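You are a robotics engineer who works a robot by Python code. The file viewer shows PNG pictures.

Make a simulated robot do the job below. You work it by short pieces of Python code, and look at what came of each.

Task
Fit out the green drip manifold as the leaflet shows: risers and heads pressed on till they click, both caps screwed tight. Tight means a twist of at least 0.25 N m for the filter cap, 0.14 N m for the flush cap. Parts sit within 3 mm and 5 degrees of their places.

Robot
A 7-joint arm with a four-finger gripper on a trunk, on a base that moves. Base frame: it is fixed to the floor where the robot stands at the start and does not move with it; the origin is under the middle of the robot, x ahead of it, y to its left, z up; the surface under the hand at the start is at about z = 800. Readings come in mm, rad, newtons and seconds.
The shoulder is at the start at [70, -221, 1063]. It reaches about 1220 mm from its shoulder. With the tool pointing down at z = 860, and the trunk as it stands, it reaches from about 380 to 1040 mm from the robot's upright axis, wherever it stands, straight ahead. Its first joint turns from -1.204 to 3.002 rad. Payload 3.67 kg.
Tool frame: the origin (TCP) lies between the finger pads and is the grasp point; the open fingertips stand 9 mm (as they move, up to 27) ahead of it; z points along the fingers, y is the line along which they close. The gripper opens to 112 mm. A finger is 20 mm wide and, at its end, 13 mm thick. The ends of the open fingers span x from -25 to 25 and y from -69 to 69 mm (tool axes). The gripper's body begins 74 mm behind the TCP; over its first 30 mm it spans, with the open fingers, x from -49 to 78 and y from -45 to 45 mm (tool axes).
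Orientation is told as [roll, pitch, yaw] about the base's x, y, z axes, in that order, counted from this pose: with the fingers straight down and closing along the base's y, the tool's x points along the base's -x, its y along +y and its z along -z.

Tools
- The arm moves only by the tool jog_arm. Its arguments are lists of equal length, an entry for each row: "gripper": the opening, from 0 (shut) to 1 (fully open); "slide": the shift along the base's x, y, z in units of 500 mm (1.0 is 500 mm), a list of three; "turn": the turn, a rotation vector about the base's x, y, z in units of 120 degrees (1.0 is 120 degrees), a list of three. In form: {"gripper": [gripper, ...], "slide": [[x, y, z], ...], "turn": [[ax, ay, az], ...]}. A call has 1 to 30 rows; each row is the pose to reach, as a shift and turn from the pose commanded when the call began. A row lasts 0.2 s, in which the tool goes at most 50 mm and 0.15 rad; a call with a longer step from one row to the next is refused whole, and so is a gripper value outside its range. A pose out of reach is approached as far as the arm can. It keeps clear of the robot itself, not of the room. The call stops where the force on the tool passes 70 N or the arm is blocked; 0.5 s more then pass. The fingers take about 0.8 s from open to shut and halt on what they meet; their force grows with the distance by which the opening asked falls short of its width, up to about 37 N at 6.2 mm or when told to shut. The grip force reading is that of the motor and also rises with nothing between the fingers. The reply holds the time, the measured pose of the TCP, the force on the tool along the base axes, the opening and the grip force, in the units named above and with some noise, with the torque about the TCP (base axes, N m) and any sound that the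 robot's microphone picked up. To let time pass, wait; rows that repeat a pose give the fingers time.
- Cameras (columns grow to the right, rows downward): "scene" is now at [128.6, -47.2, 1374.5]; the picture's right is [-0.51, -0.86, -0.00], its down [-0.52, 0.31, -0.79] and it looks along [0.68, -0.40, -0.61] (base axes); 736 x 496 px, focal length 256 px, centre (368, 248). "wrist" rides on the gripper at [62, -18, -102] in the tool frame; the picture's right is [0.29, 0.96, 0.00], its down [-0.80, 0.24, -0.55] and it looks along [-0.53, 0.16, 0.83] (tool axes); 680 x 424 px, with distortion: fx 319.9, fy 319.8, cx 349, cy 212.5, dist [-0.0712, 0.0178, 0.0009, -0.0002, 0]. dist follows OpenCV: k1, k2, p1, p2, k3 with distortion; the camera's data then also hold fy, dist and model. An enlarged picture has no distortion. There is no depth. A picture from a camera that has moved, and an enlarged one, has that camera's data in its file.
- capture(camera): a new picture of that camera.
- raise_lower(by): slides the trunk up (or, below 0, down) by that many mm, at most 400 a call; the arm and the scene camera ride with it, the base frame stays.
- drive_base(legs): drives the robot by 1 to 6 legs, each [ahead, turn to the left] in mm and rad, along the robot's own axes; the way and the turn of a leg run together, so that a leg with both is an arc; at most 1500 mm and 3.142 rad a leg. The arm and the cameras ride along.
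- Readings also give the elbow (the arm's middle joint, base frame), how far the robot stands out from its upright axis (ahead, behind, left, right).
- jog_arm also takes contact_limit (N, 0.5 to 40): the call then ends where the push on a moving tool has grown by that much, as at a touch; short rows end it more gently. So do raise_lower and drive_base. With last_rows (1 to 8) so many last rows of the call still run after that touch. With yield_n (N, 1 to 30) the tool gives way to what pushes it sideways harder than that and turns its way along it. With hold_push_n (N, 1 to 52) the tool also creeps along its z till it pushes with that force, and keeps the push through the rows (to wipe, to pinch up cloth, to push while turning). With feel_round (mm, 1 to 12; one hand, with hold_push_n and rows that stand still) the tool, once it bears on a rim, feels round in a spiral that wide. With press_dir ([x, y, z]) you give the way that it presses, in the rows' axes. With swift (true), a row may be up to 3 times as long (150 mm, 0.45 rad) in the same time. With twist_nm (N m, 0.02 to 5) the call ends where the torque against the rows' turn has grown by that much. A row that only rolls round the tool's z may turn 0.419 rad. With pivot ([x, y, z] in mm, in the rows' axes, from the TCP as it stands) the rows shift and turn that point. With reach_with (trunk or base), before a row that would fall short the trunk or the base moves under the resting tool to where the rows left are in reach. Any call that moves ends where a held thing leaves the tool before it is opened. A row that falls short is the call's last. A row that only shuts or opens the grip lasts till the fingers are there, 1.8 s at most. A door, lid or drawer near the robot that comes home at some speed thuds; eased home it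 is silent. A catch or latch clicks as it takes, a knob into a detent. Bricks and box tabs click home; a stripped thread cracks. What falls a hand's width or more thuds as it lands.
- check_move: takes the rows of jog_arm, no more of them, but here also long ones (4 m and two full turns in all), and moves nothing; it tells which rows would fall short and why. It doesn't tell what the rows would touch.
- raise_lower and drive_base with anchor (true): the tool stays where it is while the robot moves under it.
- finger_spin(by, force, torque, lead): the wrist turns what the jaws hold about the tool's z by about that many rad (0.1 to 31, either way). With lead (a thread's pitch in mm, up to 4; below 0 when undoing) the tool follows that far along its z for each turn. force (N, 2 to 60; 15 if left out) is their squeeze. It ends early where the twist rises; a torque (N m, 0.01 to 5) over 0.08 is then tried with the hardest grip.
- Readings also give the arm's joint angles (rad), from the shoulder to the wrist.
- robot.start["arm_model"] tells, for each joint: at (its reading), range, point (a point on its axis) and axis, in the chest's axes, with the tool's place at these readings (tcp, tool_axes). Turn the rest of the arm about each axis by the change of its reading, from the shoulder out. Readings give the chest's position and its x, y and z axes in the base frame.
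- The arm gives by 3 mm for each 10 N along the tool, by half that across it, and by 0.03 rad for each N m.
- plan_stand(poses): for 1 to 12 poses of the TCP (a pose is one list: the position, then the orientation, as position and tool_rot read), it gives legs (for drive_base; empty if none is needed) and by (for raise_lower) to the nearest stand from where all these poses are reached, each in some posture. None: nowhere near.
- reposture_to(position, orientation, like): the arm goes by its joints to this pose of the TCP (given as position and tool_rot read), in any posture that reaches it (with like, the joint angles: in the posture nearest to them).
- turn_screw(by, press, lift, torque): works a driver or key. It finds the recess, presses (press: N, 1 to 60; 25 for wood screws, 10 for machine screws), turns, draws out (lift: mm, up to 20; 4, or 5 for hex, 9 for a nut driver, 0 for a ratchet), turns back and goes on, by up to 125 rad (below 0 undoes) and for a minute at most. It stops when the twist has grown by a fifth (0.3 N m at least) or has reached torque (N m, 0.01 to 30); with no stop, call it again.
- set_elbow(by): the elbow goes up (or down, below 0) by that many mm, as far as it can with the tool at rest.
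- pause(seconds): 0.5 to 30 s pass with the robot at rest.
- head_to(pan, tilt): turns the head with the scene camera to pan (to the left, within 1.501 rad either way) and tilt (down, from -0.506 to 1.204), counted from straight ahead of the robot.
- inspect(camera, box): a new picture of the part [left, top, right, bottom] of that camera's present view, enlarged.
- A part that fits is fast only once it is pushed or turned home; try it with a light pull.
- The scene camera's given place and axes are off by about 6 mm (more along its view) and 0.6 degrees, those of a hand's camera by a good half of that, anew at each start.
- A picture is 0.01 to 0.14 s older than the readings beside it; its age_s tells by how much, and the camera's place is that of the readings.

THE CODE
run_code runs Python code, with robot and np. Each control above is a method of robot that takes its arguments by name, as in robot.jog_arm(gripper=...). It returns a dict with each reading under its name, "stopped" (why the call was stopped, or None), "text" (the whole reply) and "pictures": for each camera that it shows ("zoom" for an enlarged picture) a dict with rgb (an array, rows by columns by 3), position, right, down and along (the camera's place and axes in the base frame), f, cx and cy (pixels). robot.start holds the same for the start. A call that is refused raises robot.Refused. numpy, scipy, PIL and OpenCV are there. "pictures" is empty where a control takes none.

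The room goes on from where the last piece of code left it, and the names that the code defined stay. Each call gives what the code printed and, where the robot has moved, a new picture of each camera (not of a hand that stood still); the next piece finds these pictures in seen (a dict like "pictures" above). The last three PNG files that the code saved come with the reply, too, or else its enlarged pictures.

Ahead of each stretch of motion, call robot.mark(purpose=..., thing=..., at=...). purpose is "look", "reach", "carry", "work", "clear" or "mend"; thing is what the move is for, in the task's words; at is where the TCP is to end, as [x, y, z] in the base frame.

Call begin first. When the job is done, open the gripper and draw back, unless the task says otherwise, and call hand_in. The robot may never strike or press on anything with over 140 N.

Request:
begin()

```text
The code runs in /workdir/runs/start0.
t: 0.0
position: [427.3, -597.6, 1169.6]
tool_rot: [0.0, 0.0, -0.001]
wrist_force: [0.2, 0.0, 0.4]
wrist_torque: [-0.01, -0.03, -0.01]
grip_width: 111.7
gripper_force: 0.1
joint angles: [2.96, -0.056, -0.937, 1.974, 0.201, -1.112, -1.016]
elbow: [182.4, -222.2, 1572.2]
trunk travel left (down, up): [-511.0, 329.0]
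robot x, y, heading: [-2.7, 3.0, -0.0]
stands out: [490.0, 280.0, 300.0, 676.0]
chest position: [-0.8, -0.1, 1064.1]
chest axes: [[1.0, 0.0, -0.0001], [0.0, 1.0, 0.0004], [0.0001, -0.0004, 1.0]]
head pan, tilt: [-0.536, 0.656]
at 0 s; pictures: scene, wrist
```

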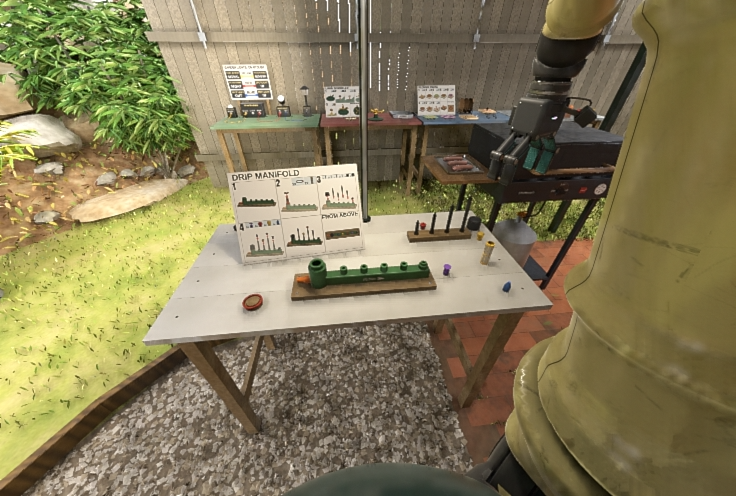

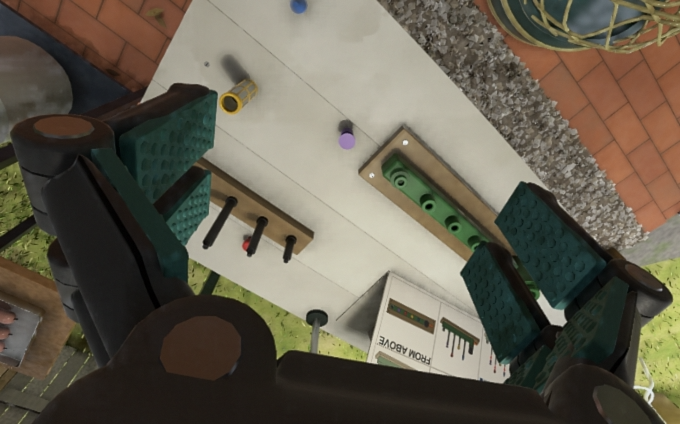

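```python
from PIL import Image
import json
def save(p,name): Image.fromarray(np.asarray(p['rgb']).astype(np.uint8)).save(name)
print(robot.start.keys())
print(robot.start['arm_model'])
for k,p in robot.start['pictures'].items(): print(k,{a:b for a,b in p.items() if a!='rgb'})
r=robot.inspect(camera='scene',box=[220,155,375,270]); save(r['pictures']['zoom'],'a.png'); print(r['text'])
print({a:b for a,b in r['pictures']['zoom'].items() if a!='rgb'}, r['pictures']['zoom']['rgb'].shape)
r=robot.inspect(camera='scene',box=[280,230,450,320]); save(r['pictures']['zoom'],'b.png')
r=robot.inspect(camera='scene',box=[395,185,535,305]); save(r['pictures']['zoom'],'c.png')
```

```text
dict_keys(['stopped', 'text', 't', 'position', 'tool_rot', 'wrist_force', 'wrist_torque', 'grip_width', 'gripper_force', 'joint angles', 'elbow', 'trunk travel left (down, up)', 'robot x, y, heading', 'stands out', 'chest position', 'chest axes', 'head pan, tilt', 'pictures', 'arm_model'])
{'at': [2.96008, -0.05655, -0.93689, 1.97414, 0.20036, -1.1123, -1.01561], 'range': [[-1.15192, 2.96706], [-0.40143, 2.56563], [-2.56563, 2.56563], [0.03491, 2.51327], [-2.86234, 2.86234], [-2.00713, 2.00713], [-3.00197, 3.00197]], 'point': [[69.9, -135.7, 0.1], [69.9, -221.0, 0.2], [98.0, -212.2, 153.4], [185.2, -220.8, 508.6], [272.3, -347.5, 472.8], [426.6, -596.3, 328.4], [426.6, -596.3, 273.4]], 'axis': [[0.0, -1.0, 0.0004], [0.9836, -0.0001, -0.1805], [0.1802, 0.057, 0.982], [0.7864, 0.5913, -0.1786], [0.4727, -0.7622, -0.4422], [-0.8498, -0.5271, 0.0001], [0.0001, -0.0004, -1.0]], 'slides': [False, False, False, False, False, False, False], 'tcp': [426.7, -596.4, 106.9], 'tool_axes': [[-1.0, 0.0, -0.0001], [0.0, 1.0, -0.0004], [0.0001, -0.0004, -1.0]]}
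scene {'position': array([ 128.6,  -47.2, 1374.5]), 'right': array([-5.103e-01, -8.600e-01, -3.000e-04]), 'down': array([-0.5244,  0.3115, -0.7924]), 'along': array([ 0.6816, -0.4042, -0.6099]), 'f': 256.3, 'cx': 368.0, 'cy': 248.0, 'age_s': 0.052}
wrist {'position': array([ 365. , -616.7, 1271.7]), 'right': array([-2.874e-01,  9.578e-01,  5.000e-04]), 'down': array([0.7977, 0.2391, 0.5536]), 'along': array([ 0.5301,  0.1594, -0.8329]), 'f': 319.9, 'cx': 349.0, 'cy': 212.5, 'fy': 319.8, 'dist': array([-0.0712,  0.0178,  0.0009, -0.0002,  0.    ]), 'model': 'radial', 'age_s': 0.047}
4.31 times; it has an f, cx and cy of its own
{'position': array([ 128.6,  -47.2, 1374.5]), 'right': array([-5.103e-01, -8.600e-01, -3.000e-04]), 'down': array([-0.5244,  0.3115, -0.7924]), 'along': array([ 0.6816, -0.4042, -0.6099]), 'f': 1105.5, 'cx': 672.1, 'cy': 401.1, 'age_s': 0.052} (496, 736, 3)
at 0 s; pictures: a.png, b.png, c.png
```

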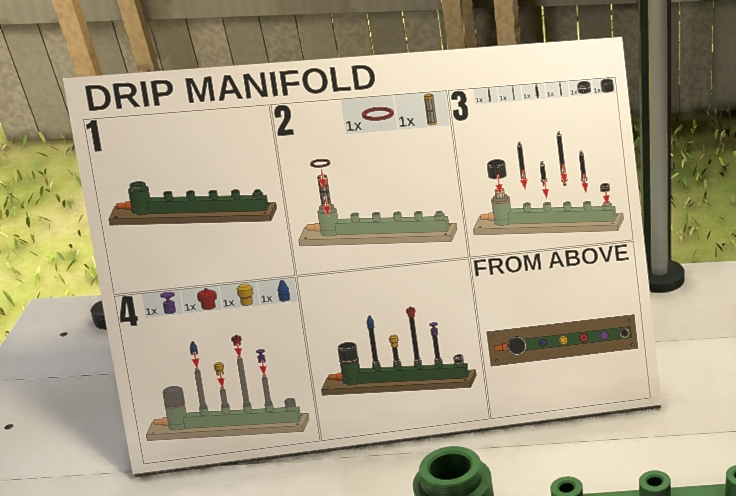

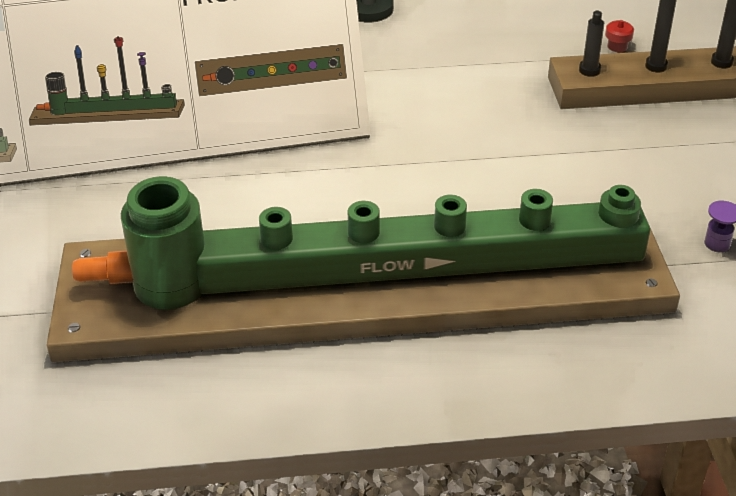

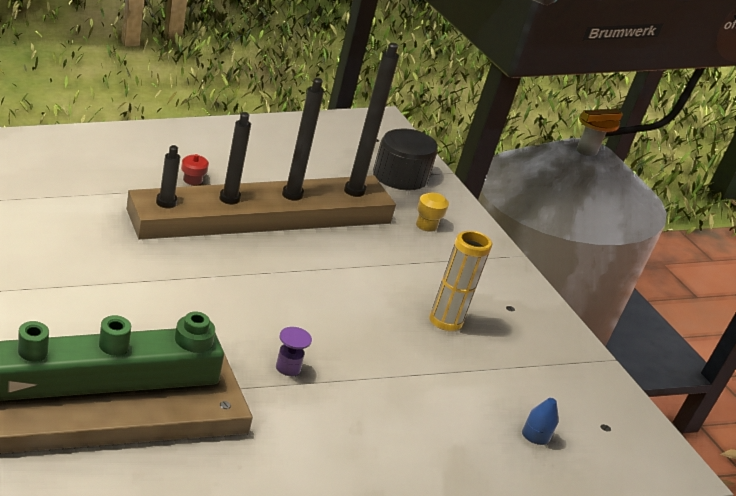

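```python
r=robot.inspect(camera='scene',box=[272,165,362,220]); save(r['pictures']['zoom'],'a.png'); print(r['text'])
r=robot.inspect(camera='scene',box=[235,210,325,265]); save(r['pictures']['zoom'],'b.png')
r=robot.inspect(camera='scene',box=[205,210,325,320]); save(r['pictures']['zoom'],'c.png')
```

```text
8.18 times; it has an f, cx and cy of its own
at 0 s; pictures: a.png, b.png, c.png
```

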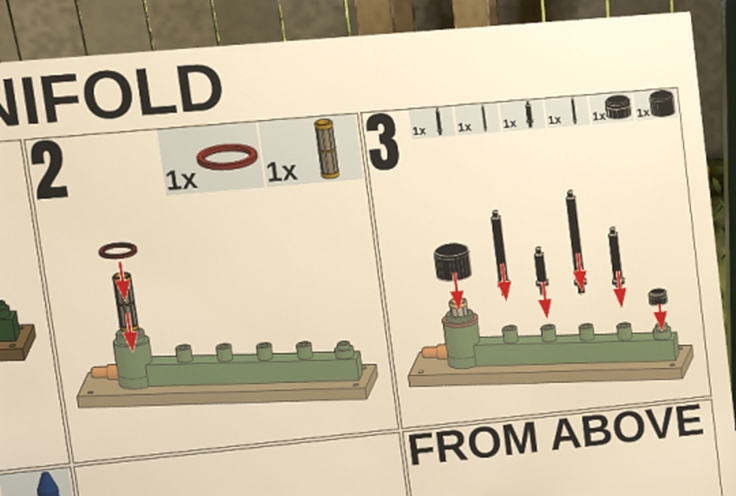

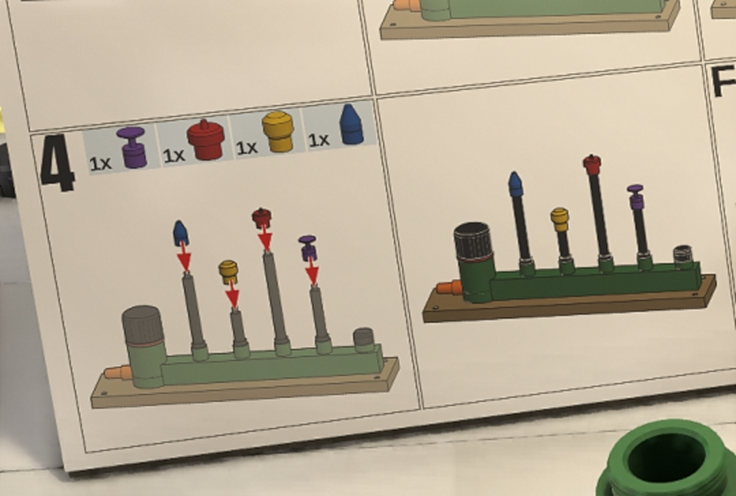

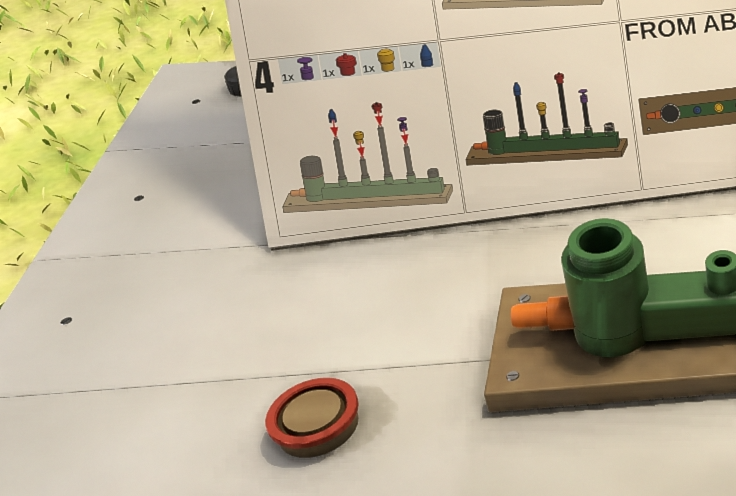

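```python
import cv2
def ray(p,u,v):
    if 'dist' in p and p.get('dist') is not None and np.any(np.asarray(p['dist'])!=0):
        K=np.array([[p['f'],0,p['cx']],[0,p.get('fy',p['f']),p['cy']],[0,0,1.]])
        x,y=cv2.undistortPoints(np.array([[[u,v]]],float),K,np.asarray(p['dist'],float))[0,0]
    else:
        x=(u-p['cx'])/p['f']; y=(v-p['cy'])/p.get('fy',p['f'])
    d=x*np.asarray(p['right'])+y*np.asarray(p['down'])+np.asarray(p['along'])
    return np.asarray(p['position'],float), d/np.linalg.norm(d)
def onz(p,u,v,z):
    o,d=ray(p,u,v); return o+d*(z-o[2])/d[2]
def tri(obs):
    A=np.zeros((3,3));b=np.zeros(3);R=[]
    for p,u,v in obs:
        o,d=ray(p,u,v);M=np.eye(3)-np.outer(d,d);A+=M;b+=M@o;R.append((o,M))
    x=np.linalg.solve(A,b)
    return x,[float(np.linalg.norm(M@(x-o))) for o,M in R]
def proj(p,X):
    X=np.atleast_2d(np.asarray(X,float))-np.asarray(p['position'])
    z=X@np.asarray(p['along']);x=X@np.asarray(p['right'])/z;y=X@np.asarray(p['down'])/z
    if p.get('dist') is not None:
        k1,k2,p1,p2,k3=p['dist'];r2=x*x+y*y;c=1+k1*r2+k2*r2*r2+k3*r2**3
        x,y=x*c+2*p1*x*y+p2*(r2+2*x*x),y*c+p1*(r2+2*y*y)+2*p2*x*y
    return np.stack([p['f']*x+p['cx'],p.get('fy',p['f'])*y+p['cy']],1)
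np.set_printoptions(precision=2,suppress=True,linewidth=150)
def zoom(cam,box,name=None):
    p=robot.inspect(camera=cam,box=[int(b) for b in box])['pictures']['zoom']
    if name: save(p,name)
    return p
S0=robot.start['pictures']['scene'];W0=robot.start['pictures']['wrist']
za=zoom('scene',[205,205,275,252],'a.png')
zb=zoom('wrist',[320,100,500,260],'b.png')
zc=zoom('wrist',[170,0,380,280],'c.png')
for n,(u,v) in dict(ring=(253,303),black=(236,229),bl=(292,300),br=(437,289),purple=(446,275),blue=(505,291),screen=(484,263),yellow=(479,239),cap=(473,229),red=(422,230),rackL=(409,242),rackR=(470,239),tl=(145,341),tr=(551,305),tfl=(219,225),tfr=(473,211),leafL=(243,265),leafR=(365,250),pole=(366,219)).items():
    print(n,onz(S0,u,v,800))
```

```text
ring [716.53 -11.45 800.  ]
black [1153.82  -30.91  800.  ]
bl [ 670.26 -111.31  800.  ]
br [ 487.56 -504.07  800.  ]
purple [ 518.85 -571.7   800.  ]
blue [ 376.69 -674.77  800.  ]
screen [ 496.15 -725.67  800.  ]
yellow [ 601.27 -824.37  800.  ]
cap [ 661.56 -859.65  800.  ]
red [ 761.76 -676.59  800.  ]
rackL [ 723.35 -580.58  800.  ]
rackR [ 618.96 -794.58  800.  ]
tl [727.53 245.5  800.  ]
tr [ 275.17 -740.52  800.  ]
tfl [1222.23   25.12  800.  ]
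tfr [ 764.09 -976.23  800.  ]
leafL [905.54 -16.07 800.  ]
leafR [ 765.95 -412.47  800.  ]
pole [ 951.21 -525.07  800.  ]
at 0 s; pictures: a.png, b.png, c.png
```

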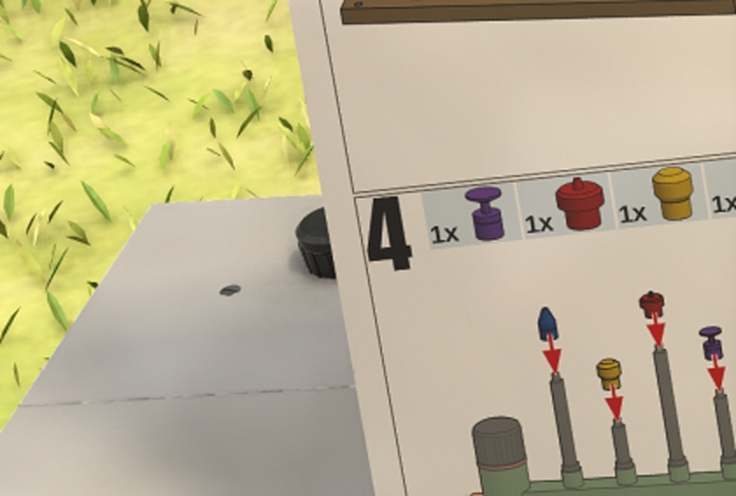

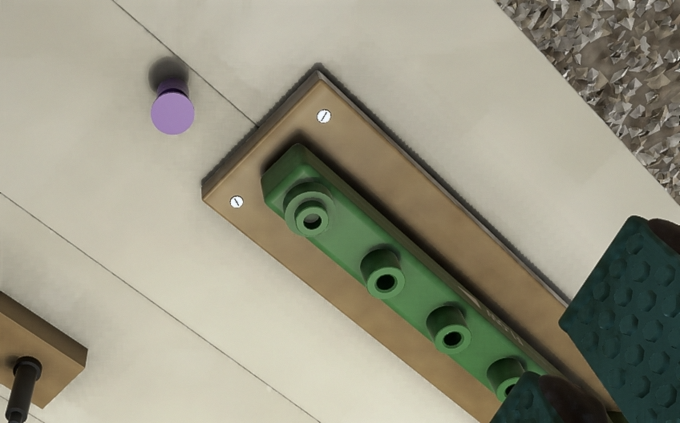

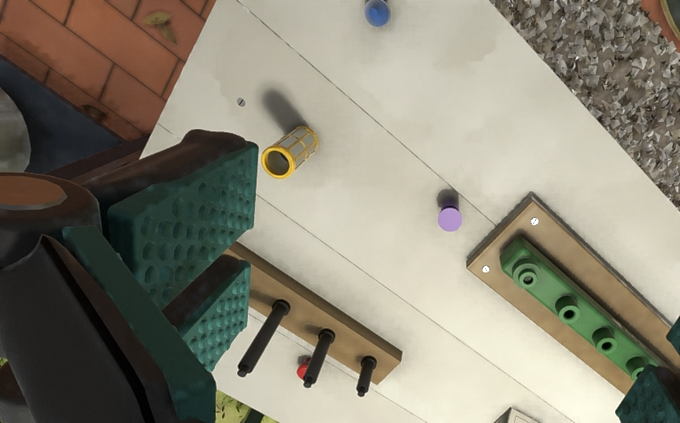

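```python
zg=zoom('scene',[470,90,620,190],'a.png')
zS1=zoom('scene',[400,185,523,268],'b.png')
zS2=zoom('scene',[400,235,523,318],'c.png')
```

```text
at 0 s; pictures: a.png, b.png, c.png
```

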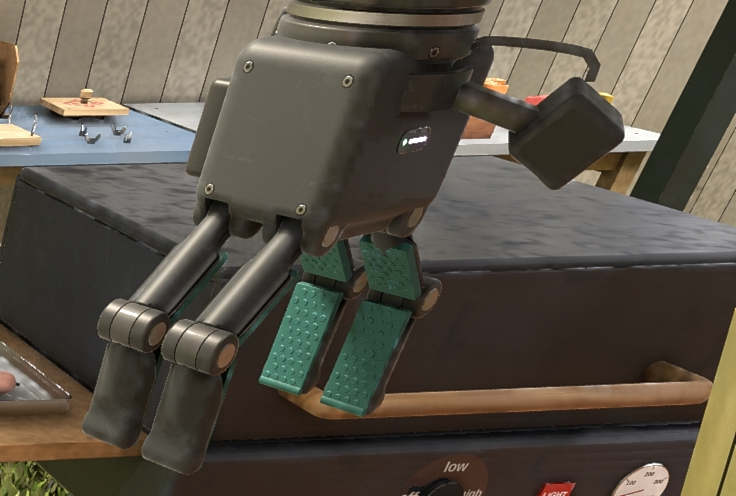

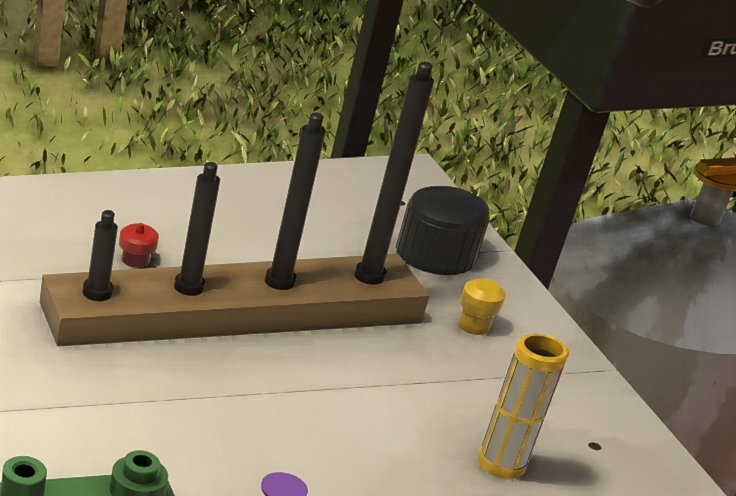

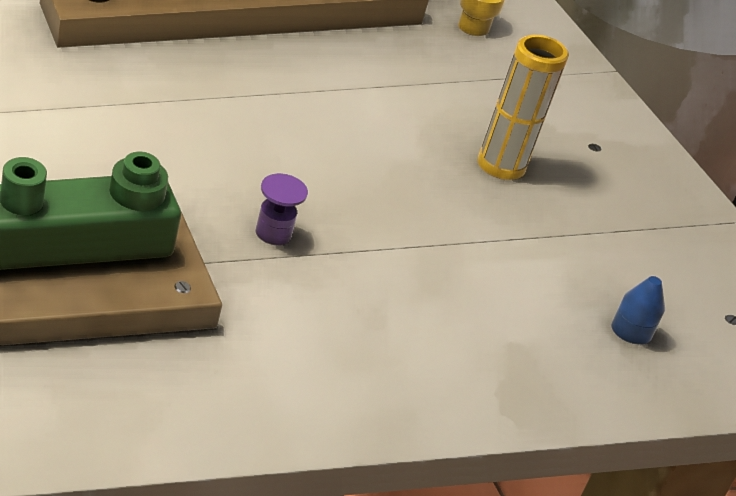

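```python
zS3=zoom('scene',[230,245,353,328],'a.png')
zS4=zoom('scene',[325,235,448,318],'b.png')
zW1=zoom('wrist',[185,55,298,126],'c.png')
```

```text
at 0 s; pictures: a.png, b.png, c.png
```

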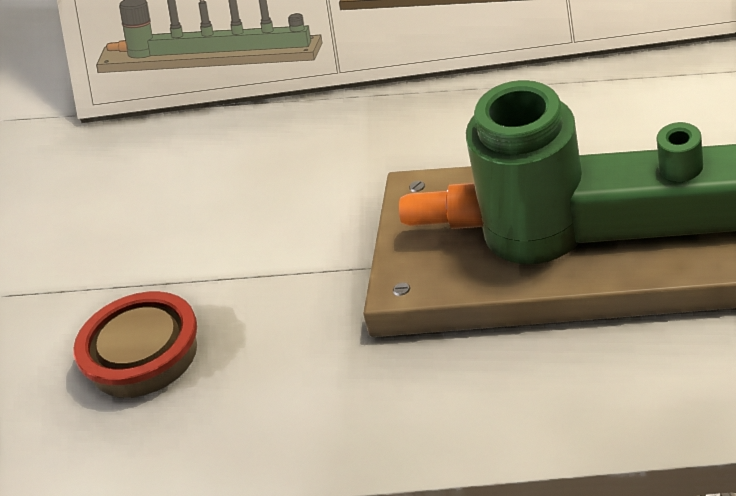

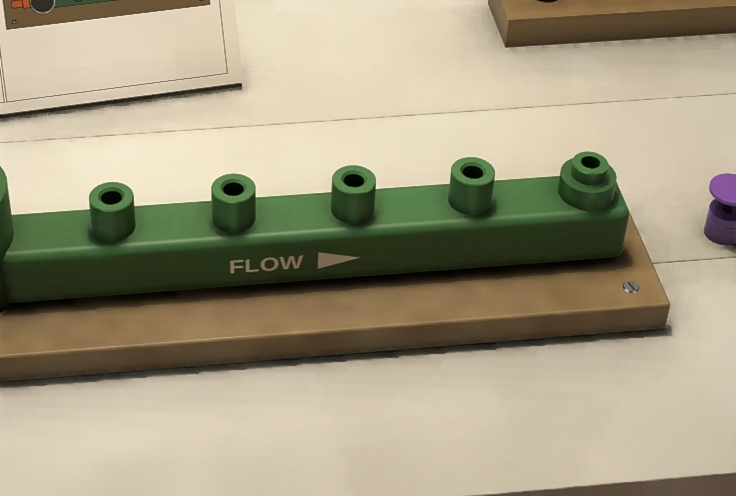

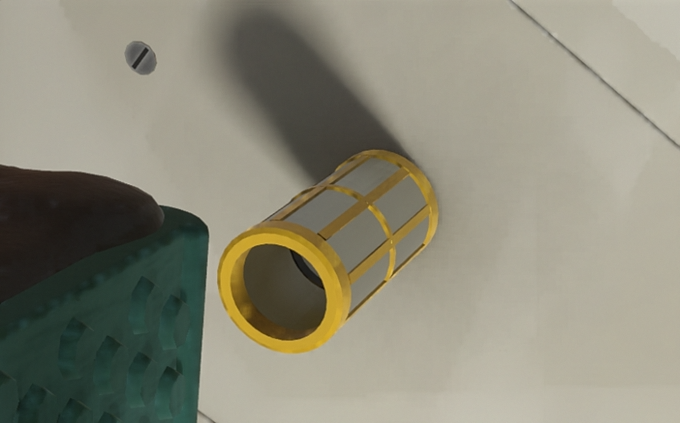

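```python
zW2=zoom('wrist',[360,130,490,245],'a.png')
zW3=zoom('wrist',[190,185,320,270],'b.png')
zW4=zoom('wrist',[220,0,420,160],'c.png')
```

```text
at 0 s; pictures: a.png, b.png, c.png
```

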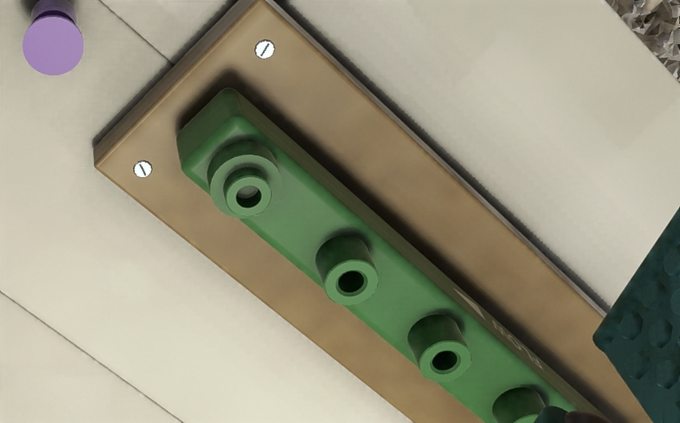

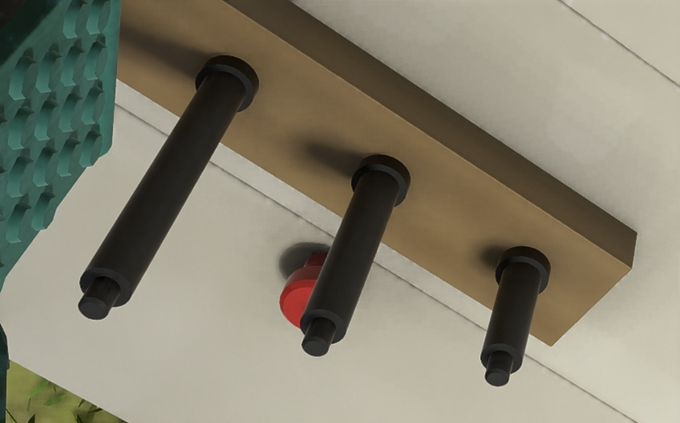

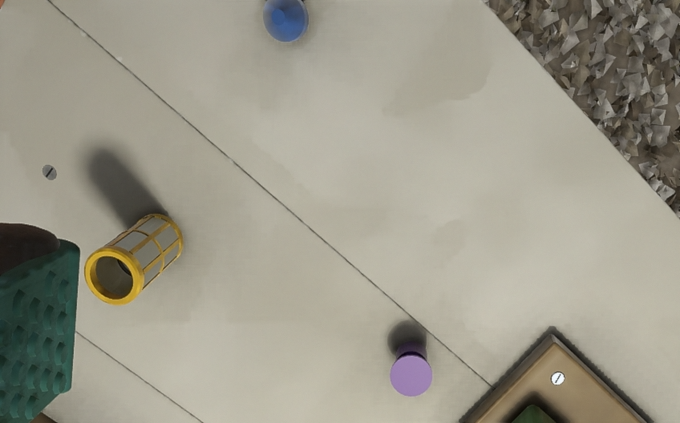

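```python
OBS={
'screwFR':[(zS4,631,287),(zW2,264.5,48.5)],
'flush':[(zS4,590,162.5),(zW2,248,195.5)],
'p4':[(zS4,472,171.5),(zW2,351,283)],
'p3':[(zS4,353.5,180),(zW2,445,360.5)],
'purple':[(zS2,284.5,189),(zW2,53,45.5)],
'tscrew':[(zS2,594.5,147.5),(zW1,141,57.5)],
'screen':[(zS2,543,48),(zW1,279,291)],
'blue':[(zS2,655.5,280),(zW4,280,17)],
'r1':[(zS1,108,214),(zW3,497,377)],
'r2':[(zS1,210.5,166),(zW3,315,346)],
'r3':[(zS1,316.5,116.5),(zW3,93,309)],
'rackc':[(zS1,56,318),(zW3,632,267)],
'rackb':[(zS1,42,275),(zW3,552,346)],
}
for k,o in OBS.items(): print(k,*tri(o))
```

```text
screwFR [ 505.52 -487.57  820.94] [2.4296160309277406, 2.4296160309279675]
flush [ 545.88 -486.38  874.4 ] [2.343221700292947, 2.3432217002927733]
p4 [ 570.84 -431.54  874.59] [2.6713619877729466, 2.6713619877729697]
p3 [ 595.03 -377.17  875.1 ] [2.5623075137884657, 2.562307513788361]
purple [ 523.98 -571.85  834.44] [2.4941546856636836, 2.4941546856637498]
tscrew [ 483.52 -786.48  799.17] [2.2331675607015398, 2.2331675607014687]
screen [ 500.24 -726.03  883.48] [2.082645014246312, 2.0826450142462645]
blue [ 378.77 -676.47  837.24] [1.928743789217099, 1.9287437892169557]
r1 [ 728.84 -613.94  883.51] [3.151612594443138, 3.1516125944432307]
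r2 [ 704.61 -668.85  912.79] [3.0400264419328082, 3.0400264419326644]
r3 [ 680.   -723.74  942.53] [3.0924216322126052, 3.0924216322129223]
rackc [ 721.18 -576.01  822.61] [1.9928369679865348, 1.9928369679861997]
rackb [ 763.3  -596.56  824.75] [3.1498725034850494, 3.149872503485134]
at 0 s; pictures: none, as the robot has not moved
```

```python
from scipy.spatial.transform import Rotation as Rot
from scipy.optimize import least_squares
R0=np.diag([-1.,1,-1])
def Rtool(rpy): return Rot.from_euler('xyz',rpy).as_matrix()@R0
def circ_pts(p,pts,z):
    P=np.array([onz(p,u,v,z)[:2] for u,v in pts])
    A=np.c_[2*P,np.ones(len(P))];s=np.linalg.lstsq(A,(P**2).sum(1),rcond=None)[0]
    return s[:2],2*np.sqrt(s[2]+s[0]**2+s[1]**2)
print('screen',circ_pts(zW1,[(218,280),(270,228),(340,300),(290,353)],883.5))
print('ring out',circ_pts(zS3,[(74,350),(155,292),(197,320),(115,381)],818))
print('ring in',circ_pts(zS3,[(88,346),(150,301),(184,323),(120,369)],818))
print('port out',circ_pts(zW2,[(325,282),(377,283),(351,260),(351,305)],874.5))
print('port in',circ_pts(zW2,[(337,282),(365,283),(351,270),(351,295)],874.5))
print('purple',circ_pts(zW2,[(22,45),(84,45),(53,16),(53,75)],834.4))
for z in (885,890,895,900): print('neck',z,circ_pts(zS3,[(475,112),(561,107),(520,81),(516,138)],z),circ_pts(zS3,[(488,110),(547,107),(519,90),(516,127)],z))
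for uv in [(112,197),(233,188.5),(353.5,180),(472,171.5),(590,162.5)]: print(onz(zS4,*uv,874.5))
# finger geometry from wrist cam
T0=np.array(robot.start['position']);Rt=Rtool(robot.start['tool_rot'])
def intool(p,u,v,x):
    o,d=ray(p,u,v);o=Rt.T@(o-T0);d=Rt.T@d;return o+d*(x-o[0])/d[0]
for uv in [(200,348),(620,410),(58,127),(645,275),(216,91),(521,182)]: print(uv,intool(W0,*uv,25),intool(W0,*uv,28))
yaw=-0.423
poses=[[500,-726,880],[716,-11,830],[1154,-31,830],[1154,-31,930],[661,-860,840],[378,-676,830],[762,-677,830],[546,-486,900],[650,-260,920],[595,-377,1100],[655,-778,1020]]
print(robot.plan_stand(poses=[p+[0,0,yaw] for p in poses]))
```

```text
screen (array([ 502.43, -725.4 ]), np.float64(25.67964446149358))
ring out (array([705.7 , -13.26]), np.float64(54.166564087890436))
ring in (array([706.24, -13.49]), np.float64(41.885552666170426))
port out (array([ 573.73, -430.27]), np.float64(21.602693925026827))
port in (array([ 573.63, -430.29]), np.float64(11.841701812027729))
purple (array([ 526.7 , -570.97]), np.float64(24.439147700165112))
neck 885 (array([ 689.54, -206.16]), np.float64(41.93341052618345)) (array([ 690.11, -206.09]), np.float64(28.013361830956036))
neck 890 (array([ 683.81, -204.54]), np.float64(41.505081511674895)) (array([ 684.38, -204.46]), np.float64(27.727219217768575))
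neck 895 (array([ 678.08, -202.91]), np.float64(41.07675249709028)) (array([ 678.64, -202.84]), np.float64(27.4410766045618))
neck 900 (array([ 672.35, -201.29]), np.float64(40.64842348248413)) (array([ 672.91, -201.22]), np.float64(27.15493399137958))
[ 641.71 -269.29  874.5 ]
[ 617.05 -322.95  874.5 ]
[ 592.18 -377.11  874.5 ]
[ 567.5  -431.13  874.5 ]
[ 542.9  -485.91  874.5 ]
(200, 348) [ 25.   -26.27 -80.32] [ 28.   -25.7  -82.07]
(620, 410) [ 25.    36.34 -80.04] [ 28.    31.87 -81.81]
(58, 127) [ 25.   -72.31 -38.56] [ 28.   -68.03 -43.67]
(645, 275) [ 25.    84.5  -37.06] [ 28.    76.16 -42.29]
(216, 91) [ 25.   -56.22  12.04] [ 28.   -53.24   2.85]
(521, 182) [25.   64.92 10.46] [28.   58.15  1.4 ]
{'stopped': None, 'text': 'legs: [[0.0, 0.464], [167.7, 0.0], [0.0, 0.059]]\nby: 0.0', 'legs': [[0.0, 0.464], [167.7, 0.0], [0.0, 0.059]], 'by': 0.0, 'pictures': {}}
at 0 s; pictures: scene, wrist
```

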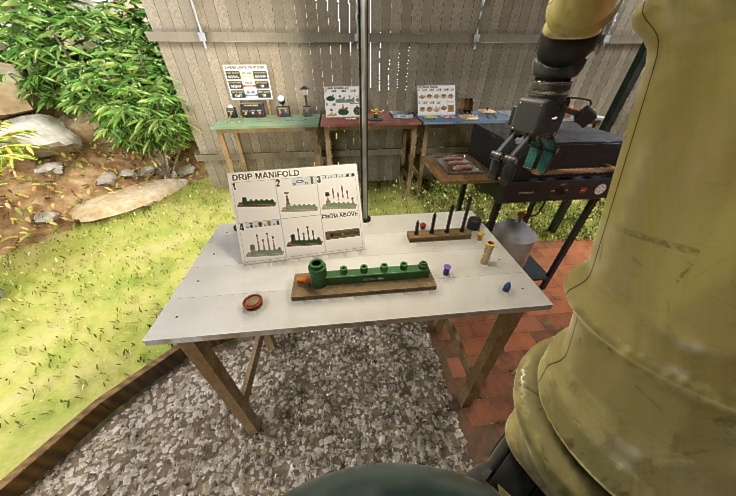

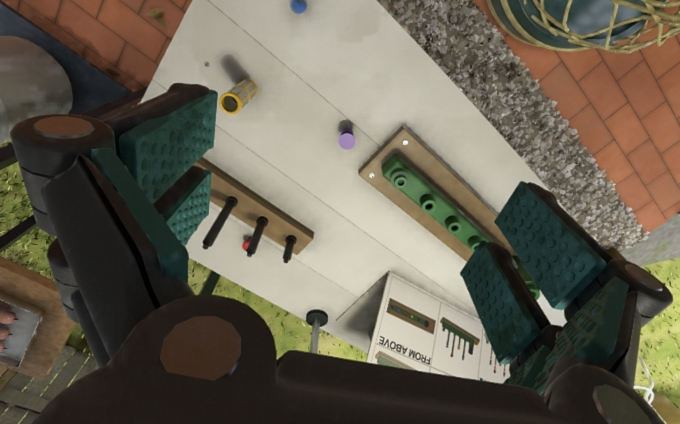

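```python
zL=zoom('scene',[220,155,375,270])
BL=onz(zL,136,476,800);BR=onz(zL,661,406,800)
e=(BR-BL)/np.linalg.norm(BR-BL)
def onplane(p,u,v,P,n):
    o,d=ray(p,u,v);return o+d*((P-o)@n)/(d@n)
TL=onplane(zL,64,78,BL,e);TR=onplane(zL,622,37,BR,e)
print(BL,BR,TL,TR,e)
print('flushcap',onz(za,310,270,800),onz(za,296,240,822),onz(za,322,209,822),onz(za,335,278,800))
AM=robot.start['arm_model']
def fk(q):
    R=np.eye(3);t=np.zeros(3);pts=[];ax=[]
    for i in range(7):
        p=np.array(AM['point'][i]);a=np.array(AM['axis'][i]);a=a/np.linalg.norm(a)
        pts.append(R@p+t);ax.append(R@a)
        Ri=Rot.from_rotvec(a*(q[i]-AM['at'][i])).as_matrix()
        t=t+R@(p-Ri@p);R=R@Ri
    return R@np.array(AM['tcp'])+t,R@np.array(AM['tool_axes']).T,np.array(pts),np.array(ax)
q=np.array(AM['at'])
for q4 in (0.035,0.2,0.4,0.6,0.8,1,1.5,2,2.51):
    q[3]=q4;P=fk(q)[2];print(q4,np.linalg.norm(P[5]-P[1]))
z=zoom('wrist',[300,260,560,400],'a.png')
z=zoom('scene',[130,290,560,496],'b.png')
```

```text
[902.35 -17.8  800.  ] [ 769.59 -416.38  800.  ] [1045.34  -65.43 1063.75] [ 906.68 -462.04 1065.1 ] [-0.32 -0.95  0.  ]
flushcap [1144.43  -23.85  800.  ] [1129.85  -23.37  822.  ] [1147.95  -35.17  822.  ] [1133.67  -31.2   800.  ]
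0.035 1001.1674636924001
0.2 1002.3469042033882
0.4 994.6526075770003
0.6 977.0363751922125
0.8 949.6751269207247
1 912.8437895721785
1.5 781.990186273544
2 602.7370176517535
2.51 381.92449902085934
at 0 s; pictures: a.png, b.png
```

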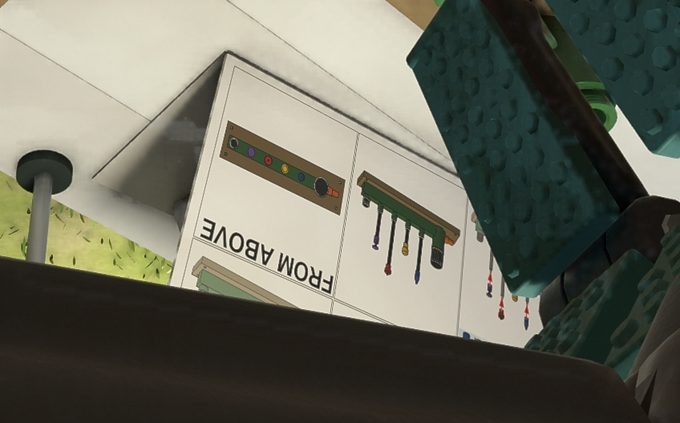

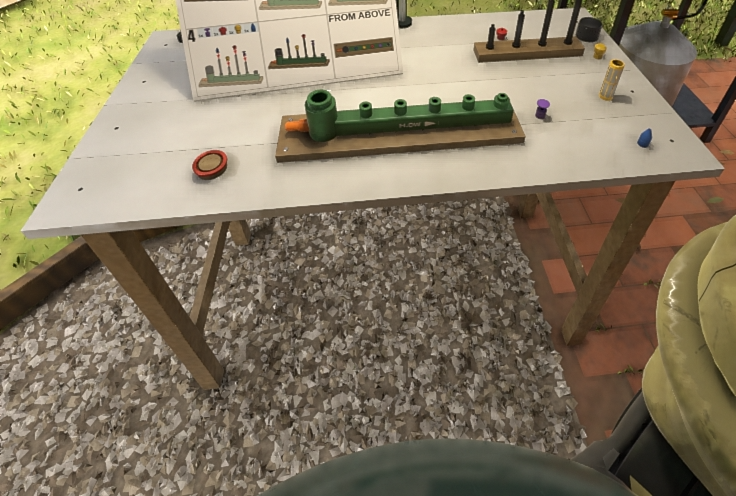

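```python
zFL=zoom('wrist',[110,75,340,225],'a.png')
zFR=zoom('wrist',[410,165,610,290],'b.png')
zg=zoom('scene',[470,110,590,190],'c.png')
for uv in [(140,352),(0,430),(0,395),(255,432),(462,405)]: print(onz(S0,*uv,0))
print(onz(W0,580,20,0),onz(W0,580,20,300))
```

```text
[1490.7   672.02    0.  ]
[1350.38 1186.17    0.  ]
[1567.15 1256.65    0.  ]
[746.81 184.4    0.  ]
[ 345.95 -710.73    0.  ]
[152.55 175.67   0.  ] [202.67 -11.25 300.  ]
at 0 s; pictures: a.png, b.png, c.png
```

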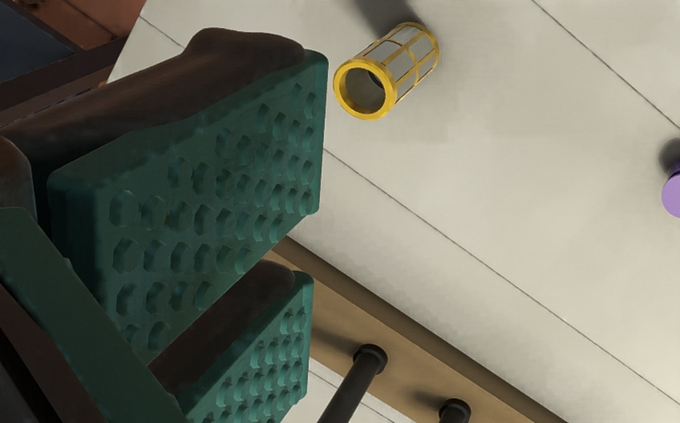

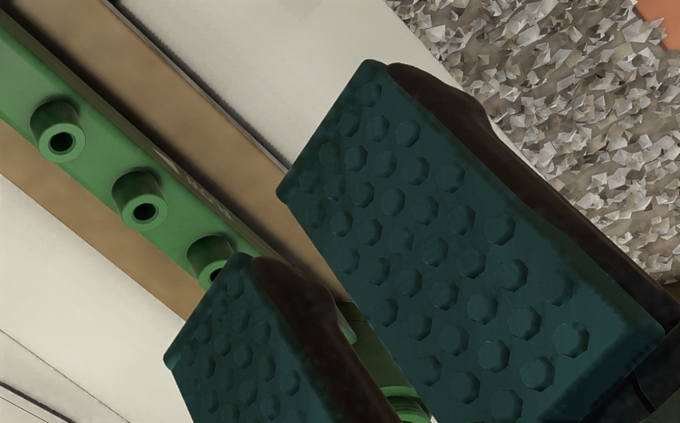

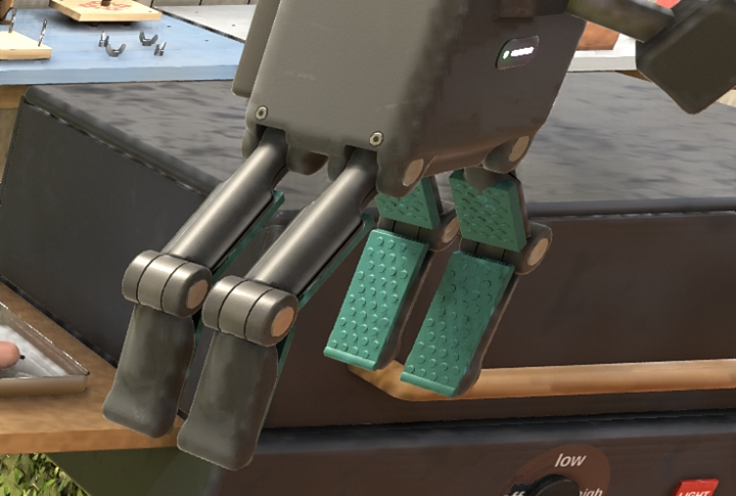

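```python
FT=[(zFL,329,57,25,-1),(zFL,319,209,5,-1),(zFL,314,278,-5,-1),(zFL,306,394,-25,-1),(zFR,365,58,25,1),(zFR,275,192,5,1),(zFR,236,252,-5,1),(zFR,163,358,-25,1)]
def corr(p,d):
    # d: 3 shifts, 3 turns, in the camera's own axes
    M=np.stack([p['right'],p['down'],p['along']],1)
    U,_,Vt=np.linalg.svd(M);M=U@Vt
    q=dict(p);q['position']=np.asarray(p['position'])+M@np.asarray(d[:3]);M=M@Rot.from_rotvec(d[3:6]).as_matrix()
    q['right'],q['down'],q['along']=M.T;return q
def res(x):
    r=[]
    for p,u,v,xx,s in FT:
        xx=np.sign(xx)*(15+(x[8] if abs(xx)>10 else -x[8]))
        r+=list((proj(corr(p,x[:6]),T0+Rt@np.array([xx,s*x[6],x[7]]))[0]-[u,v])/1.5)
    return np.r_[r,x[:3]/3,x[3:6]/0.006,(x[6]-56)/0.7,(x[7]-9)/1,(x[8]-10)/1]
s=least_squares(res,[0,0,0,0,0,0,56,9,10]);print(s.x,s.x[3:6]*57.3,s.fun)
for p in (W0,zFL,zFR,zW1,zW2): print(Rt.T@(p['position']-T0),Rt.T@(corr(p,s.x)['position']-T0),p['along']*100)
DW=s.x[:6].copy()
for i in range(4):
    r=robot.capture(camera='wrist');print({k:v for k,v in r.items() if k!='pictures'},r['pictures']['wrist']['position'])
```

```text
[-3.77 -0.8   4.61  0.   -0.    0.   56.35  8.52  9.93] [ 0.22 -0.08  0.01] [-0.1  -0.11 -0.23  0.65  0.11 -0.3   0.29 -0.23  0.46  0.09  0.16 -0.03 -0.99  0.14  0.22 -0.3  -1.26 -0.27  1.54  0.65 -0.22  0.03  0.5  -0.48
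 -0.07]
[  62.28  -19.16 -102.1 ] [ 59.39 -22.23 -97.82] [ 53.01  15.94 -83.29]
[  62.28  -19.16 -102.1 ] [ 59.39 -22.23 -97.82] [ 53.01  15.94 -83.29]
[  62.28  -19.16 -102.1 ] [ 59.39 -22.23 -97.82] [ 53.01  15.94 -83.29]
[  62.28  -19.16 -102.1 ] [ 59.39 -22.23 -97.82] [ 53.01  15.94 -83.29]
[  62.28  -19.16 -102.1 ] [ 59.39 -22.23 -97.82] [ 53.01  15.94 -83.29]
{'stopped': None, 'text': 'taken', 'taken': ''} [ 365.  -616.7 1271.7]
{'stopped': None, 'text': 'taken', 'taken': ''} [ 365.  -616.7 1271.7]
{'stopped': None, 'text': 'taken', 'taken': ''} [ 365.  -616.7 1271.7]
{'stopped': None, 'text': 'taken', 'taken': ''} [ 365.  -616.7 1271.7]
at 0 s; pictures: none, as the robot has not moved
```

```python
for p in (S0,zS1,zS2,zS3,zS4,zL,za,zg): p['cam']='scene';p['view']='s0'
for p in (W0,zW1,zW2,zW3,zW4,zFL,zFR): p['cam']='wrist';p['view']='w0'
NV=[0]
def zoom(cam,box,name=None):
    p=robot.inspect(camera=cam,box=[int(round(b)) for b in box])['pictures']['zoom']
    p['cam']=cam;p['view']=cam[0]+str(NV[0])
    if name: save(p,name)
    return p
DS=np.zeros(6);PT={};VD={}
def C(p):
    q=corr(p,DW if p['cam']=='wrist' else DS)
    return corr(q,VD[p['view']]) if p['view'] in VD else q
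def BA(verbose=True):
    global DW,DS,VD
    names=[k for k in OBS if len(OBS[k])>1]
    views=sorted({p['view'] for k in names for p,_,_ in OBS[k]})
    x0=np.r_[DW,DS,56.3,8.6,10,np.zeros(6*len(views)),np.concatenate([tri([(C(p),u,v) for p,u,v in OBS[k]])[0] for k in names])]
    o=15+6*len(views)
    def f(x,det=False):
        r=[];cache={};D={}
        for i,k in enumerate(names):
            X=x[o+3*i:o+3*i+3]
            for p,u,v in OBS[k]:
                if id(p) not in cache:
                    j=views.index(p['view'])
                    cache[id(p)]=corr(corr(p,x[:6] if p['cam']=='wrist' else x[6:12]),x[15+6*j:21+6*j])
                e=proj(cache[id(p)],X)[0]-[u,v];r+=list(e/1.2);D.setdefault(k,[]).append(round(float(np.linalg.norm(e)),1))
        if det: return D
        cf={id(p):corr(p,x[:6]) for p in (zFL,zFR)}
        for p,u,v,xx,s in FT:
            xx=np.sign(xx)*(15+(x[14] if abs(xx)>10 else -x[14]))
            r+=list((proj(cf[id(p)],T0c+Rt@np.array([xx,s*x[12],x[13]]))[0]-[u,v])/2.5)
        vv=x[15:o].reshape(-1,6)/[.3,.3,.3,.001,.001,.001]
        return np.r_[r,x[:3]/3.5,x[3:6]/0.006,x[6:9]/6,x[9:12]/0.01,(x[12]-56)/0.7,(x[13]-9)/1,(x[14]-10)/1,vv.ravel()]
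    s=least_squares(f,x0,x_scale='jac',loss='soft_l1',f_scale=2);x=s.x
    DW=x[:6];DS=x[6:12];VD={v:x[15+6*j:21+6*j] for j,v in enumerate(views)}
    D=f(x,True)
    for i,k in enumerate(names):
        PT[k]=x[o+3*i:o+3*i+3]
        if verbose: print(k,PT[k],D[k])
    print('DW',DW[:3],DW[3:]*57.3,'DS',DS[:3],DS[3:]*57.3,x[12:15],'cost',s.cost)
T0c=T0.copy()
BA()
ST=robot.start;GR=[1.0];LOG=[]
def upd(r,show=True):
    global ST
    ST=r;NV[0]+=1;LOG.append({k:v for k,v in r.items() if k!='pictures'})
    for c,p in r.get('pictures',{}).items():
        p['cam']=c;p['view']=c[0]+str(NV[0]);LOG[-1][c]={k:v for k,v in p.items() if k!='rgb'}
    if show: print(r['text'])
    return r
def pos(): return np.array(ST['position'],float)
def rot(): return Rot.from_euler('xyz',ST['tool_rot'])
def plan(wps,yaw=None,grip=None,rpy=None,vmax=46,acc=16,blend=45,tspan=(0,1),gspan=(0,1),vend=None):
    # rounded polyline from the present pose, with a smooth speed profile
    P=[pos()]+[np.array(w,float) for w in wps];pts=[P[0]]
    for i in range(1,len(P)-1):
        a=P[i-1]-P[i];b=P[i+1]-P[i];la=np.linalg.norm(a);lb=np.linalg.norm(b)
        bl=blend[i-1] if isinstance(blend,(list,tuple)) else blend
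        A=P[i]+a/la*min(bl,la*(0.9 if i==1 else .5));B=P[i]+b/lb*min(bl,lb*(0.9 if i==len(P)-2 else .5))
        pts+=[(1-t)**2*A+2*t*(1-t)*P[i]+t*t*B for t in np.linspace(0,1,12)]
    pts=np.array(pts+[P[-1]]);s=np.r_[0,np.cumsum(np.linalg.norm(np.diff(pts,axis=0),axis=1))];L=max(s[-1],1e-6)
    if rpy is None and yaw is not None: rpy=[0,0,yaw]
    rv=np.zeros(3) if rpy is None else (Rot.from_euler('xyz',rpy)*rot().inv()).as_rotvec()
    for n in range(2,90):
        k=np.arange(n);v=np.minimum(np.minimum(acc*(k+.6),(vend or acc)*(n-k-.5)),vmax)
        if v.sum()<L: continue
        u=np.cumsum(v)/v.sum();w=np.clip((u-tspan[0])/(tspan[1]-tspan[0]),0,1)
        if np.diff(np.r_[0,w]).max()*np.linalg.norm(rv)<0.145: break
    X=np.stack([np.interp(u*L,s,pts[:,j]) for j in range(3)],1)
    g1=GR[0] if grip is None else grip/112
    g=[float(g1 if ui>=gspan[0] else GR[0]) for ui in u]
    return dict(gripper=g,slide=((X-P[0])/500).tolist(),turn=(np.outer(w,rv)/np.radians(120)).tolist())
def run(rows,show=True,**kw):
    r=robot.jog_arm(**rows,**kw);GR[0]=rows['gripper'][-1];return upd(r,show)
def setgrip(mm,n=1,**kw):
    return run(dict(gripper=[mm/112]*n,slide=[[0,0,0]]*n,turn=[[0,0,0]]*n),**kw)
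def cur(cam):
    p=robot.capture(camera=cam)['pictures'][cam];p['cam']=cam;p['view']=cam[0]+str(NV[0]);return p
def zat(cam,X,name=None,k=6):
    p=cur(cam);u,v=proj(C(p),X)[0];H,W=p['rgb'].shape[:2];w=W/k/2;h=H/k/2
    u=np.clip(u,w,W-w);v=np.clip(v,h,H-h)
    return zoom(cam,[u-w,v-h,u+w,v+h],name)
sc=PT['screen']
rows=plan([[sc[0],sc[1],1030],[sc[0],sc[1],955]],yaw=-0.7,grip=56,blend=70)
print(len(rows['gripper']),robot.check_move(**rows)['text'])
```

```text
screwFR [ 509.92 -490.23  816.07] [0.2, 0.1]
flush [ 550.58 -488.94  869.49] [0.4, 0.3]
p4 [ 575.91 -433.74  869.29] [0.3, 0.3]
p3 [ 600.37 -378.95  869.43] [0.0, 0.0]
purple [ 528.28 -574.69  830.19] [0.2, 0.1]
tscrew [ 486.82 -788.29  797.56] [0.1, 0.0]
screen [ 503.63 -728.36  881.12] [0.8, 0.3]
blue [ 382.37 -679.04  834.95] [0.4, 0.4]
r1 [ 735.33 -617.01  878.13] [0.6, 0.3]
r2 [ 710.76 -672.18  907.81] [0.3, 0.1]
r3 [ 685.83 -727.22  938.07] [0.5, 0.2]
rackc [ 726.98 -578.93  816.52] [2.2, 1.2]
rackb [ 769.96 -599.54  818.91] [0.4, 0.2]
DW [-3.93 -1.16  4.78] [ 0.1  -0.02  0.  ] DS [-2.41 -0.57  1.67] [ 0.05 -0.05 -0.09] [56.33  8.66  9.94] cost 5.156311489014064
9 every row is in reach
at 0 s; pictures: scene, wrist
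```

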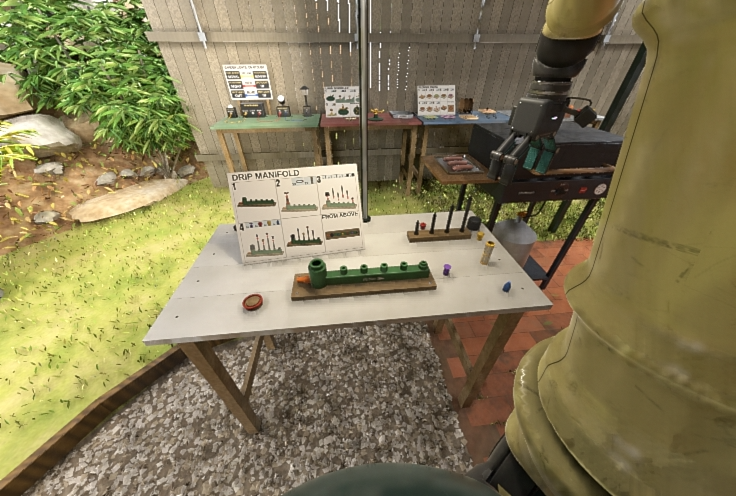

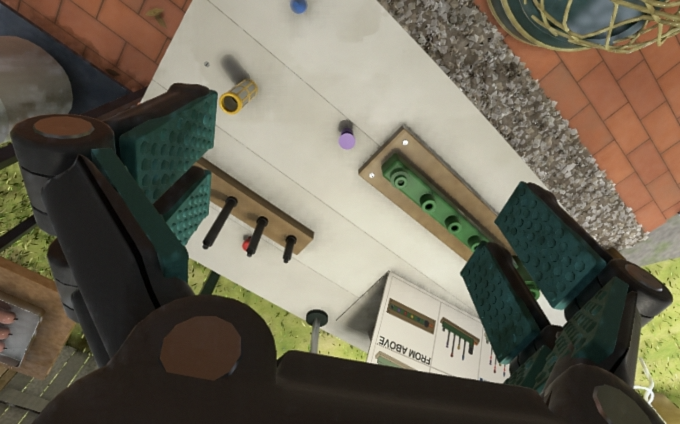

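```python
robot.mark(purpose='reach',thing='filter screen',at=[float(sc[0]),float(sc[1]),895.])
run(rows)
a1=zat('wrist',PT['screen'],'a.png',4)
a2=zat('wrist',PT['tscrew'],'b.png',4)
a3=zat('scene',pos()-[0,0,30],'c.png',5)
print(Rtool(ST['tool_rot']).T@(a1['position']-pos()))
```

```text
t: 2.3
position: [502.6, -729.4, 954.9]
tool_rot: [-0.002, -0.002, -0.697]
wrist_force: [0.5, 0.0, 0.2]
wrist_torque: [-0.05, 0.01, 0.01]
grip_width: 56.0
gripper_force: 0.0
joint angles: [2.45, 0.164, -1.035, 1.81, 0.649, -0.923, -0.688]
elbow: [409.8, -338.4, 1444.5]
joints allow a turn about the tool's z of: [4.014, -3.142]
trunk travel left (down, up): [-511.0, 329.0]
robot x, y, heading: [-2.7, 3.0, -0.0]
stands out: [556.0, 280.0, 300.0, 789.0]
chest position: [-0.7, 0.1, 1064.2]
chest axes: [[1.0, -0.0001, -0.0002], [0.0001, 1.0, 0.0002], [0.0002, -0.0002, 1.0]]
head pan, tilt: [-0.536, 0.656]
[  62.31  -19.16 -102.99]
at 2 s; pictures: scene, wrist, a.png, b.png, c.png
```

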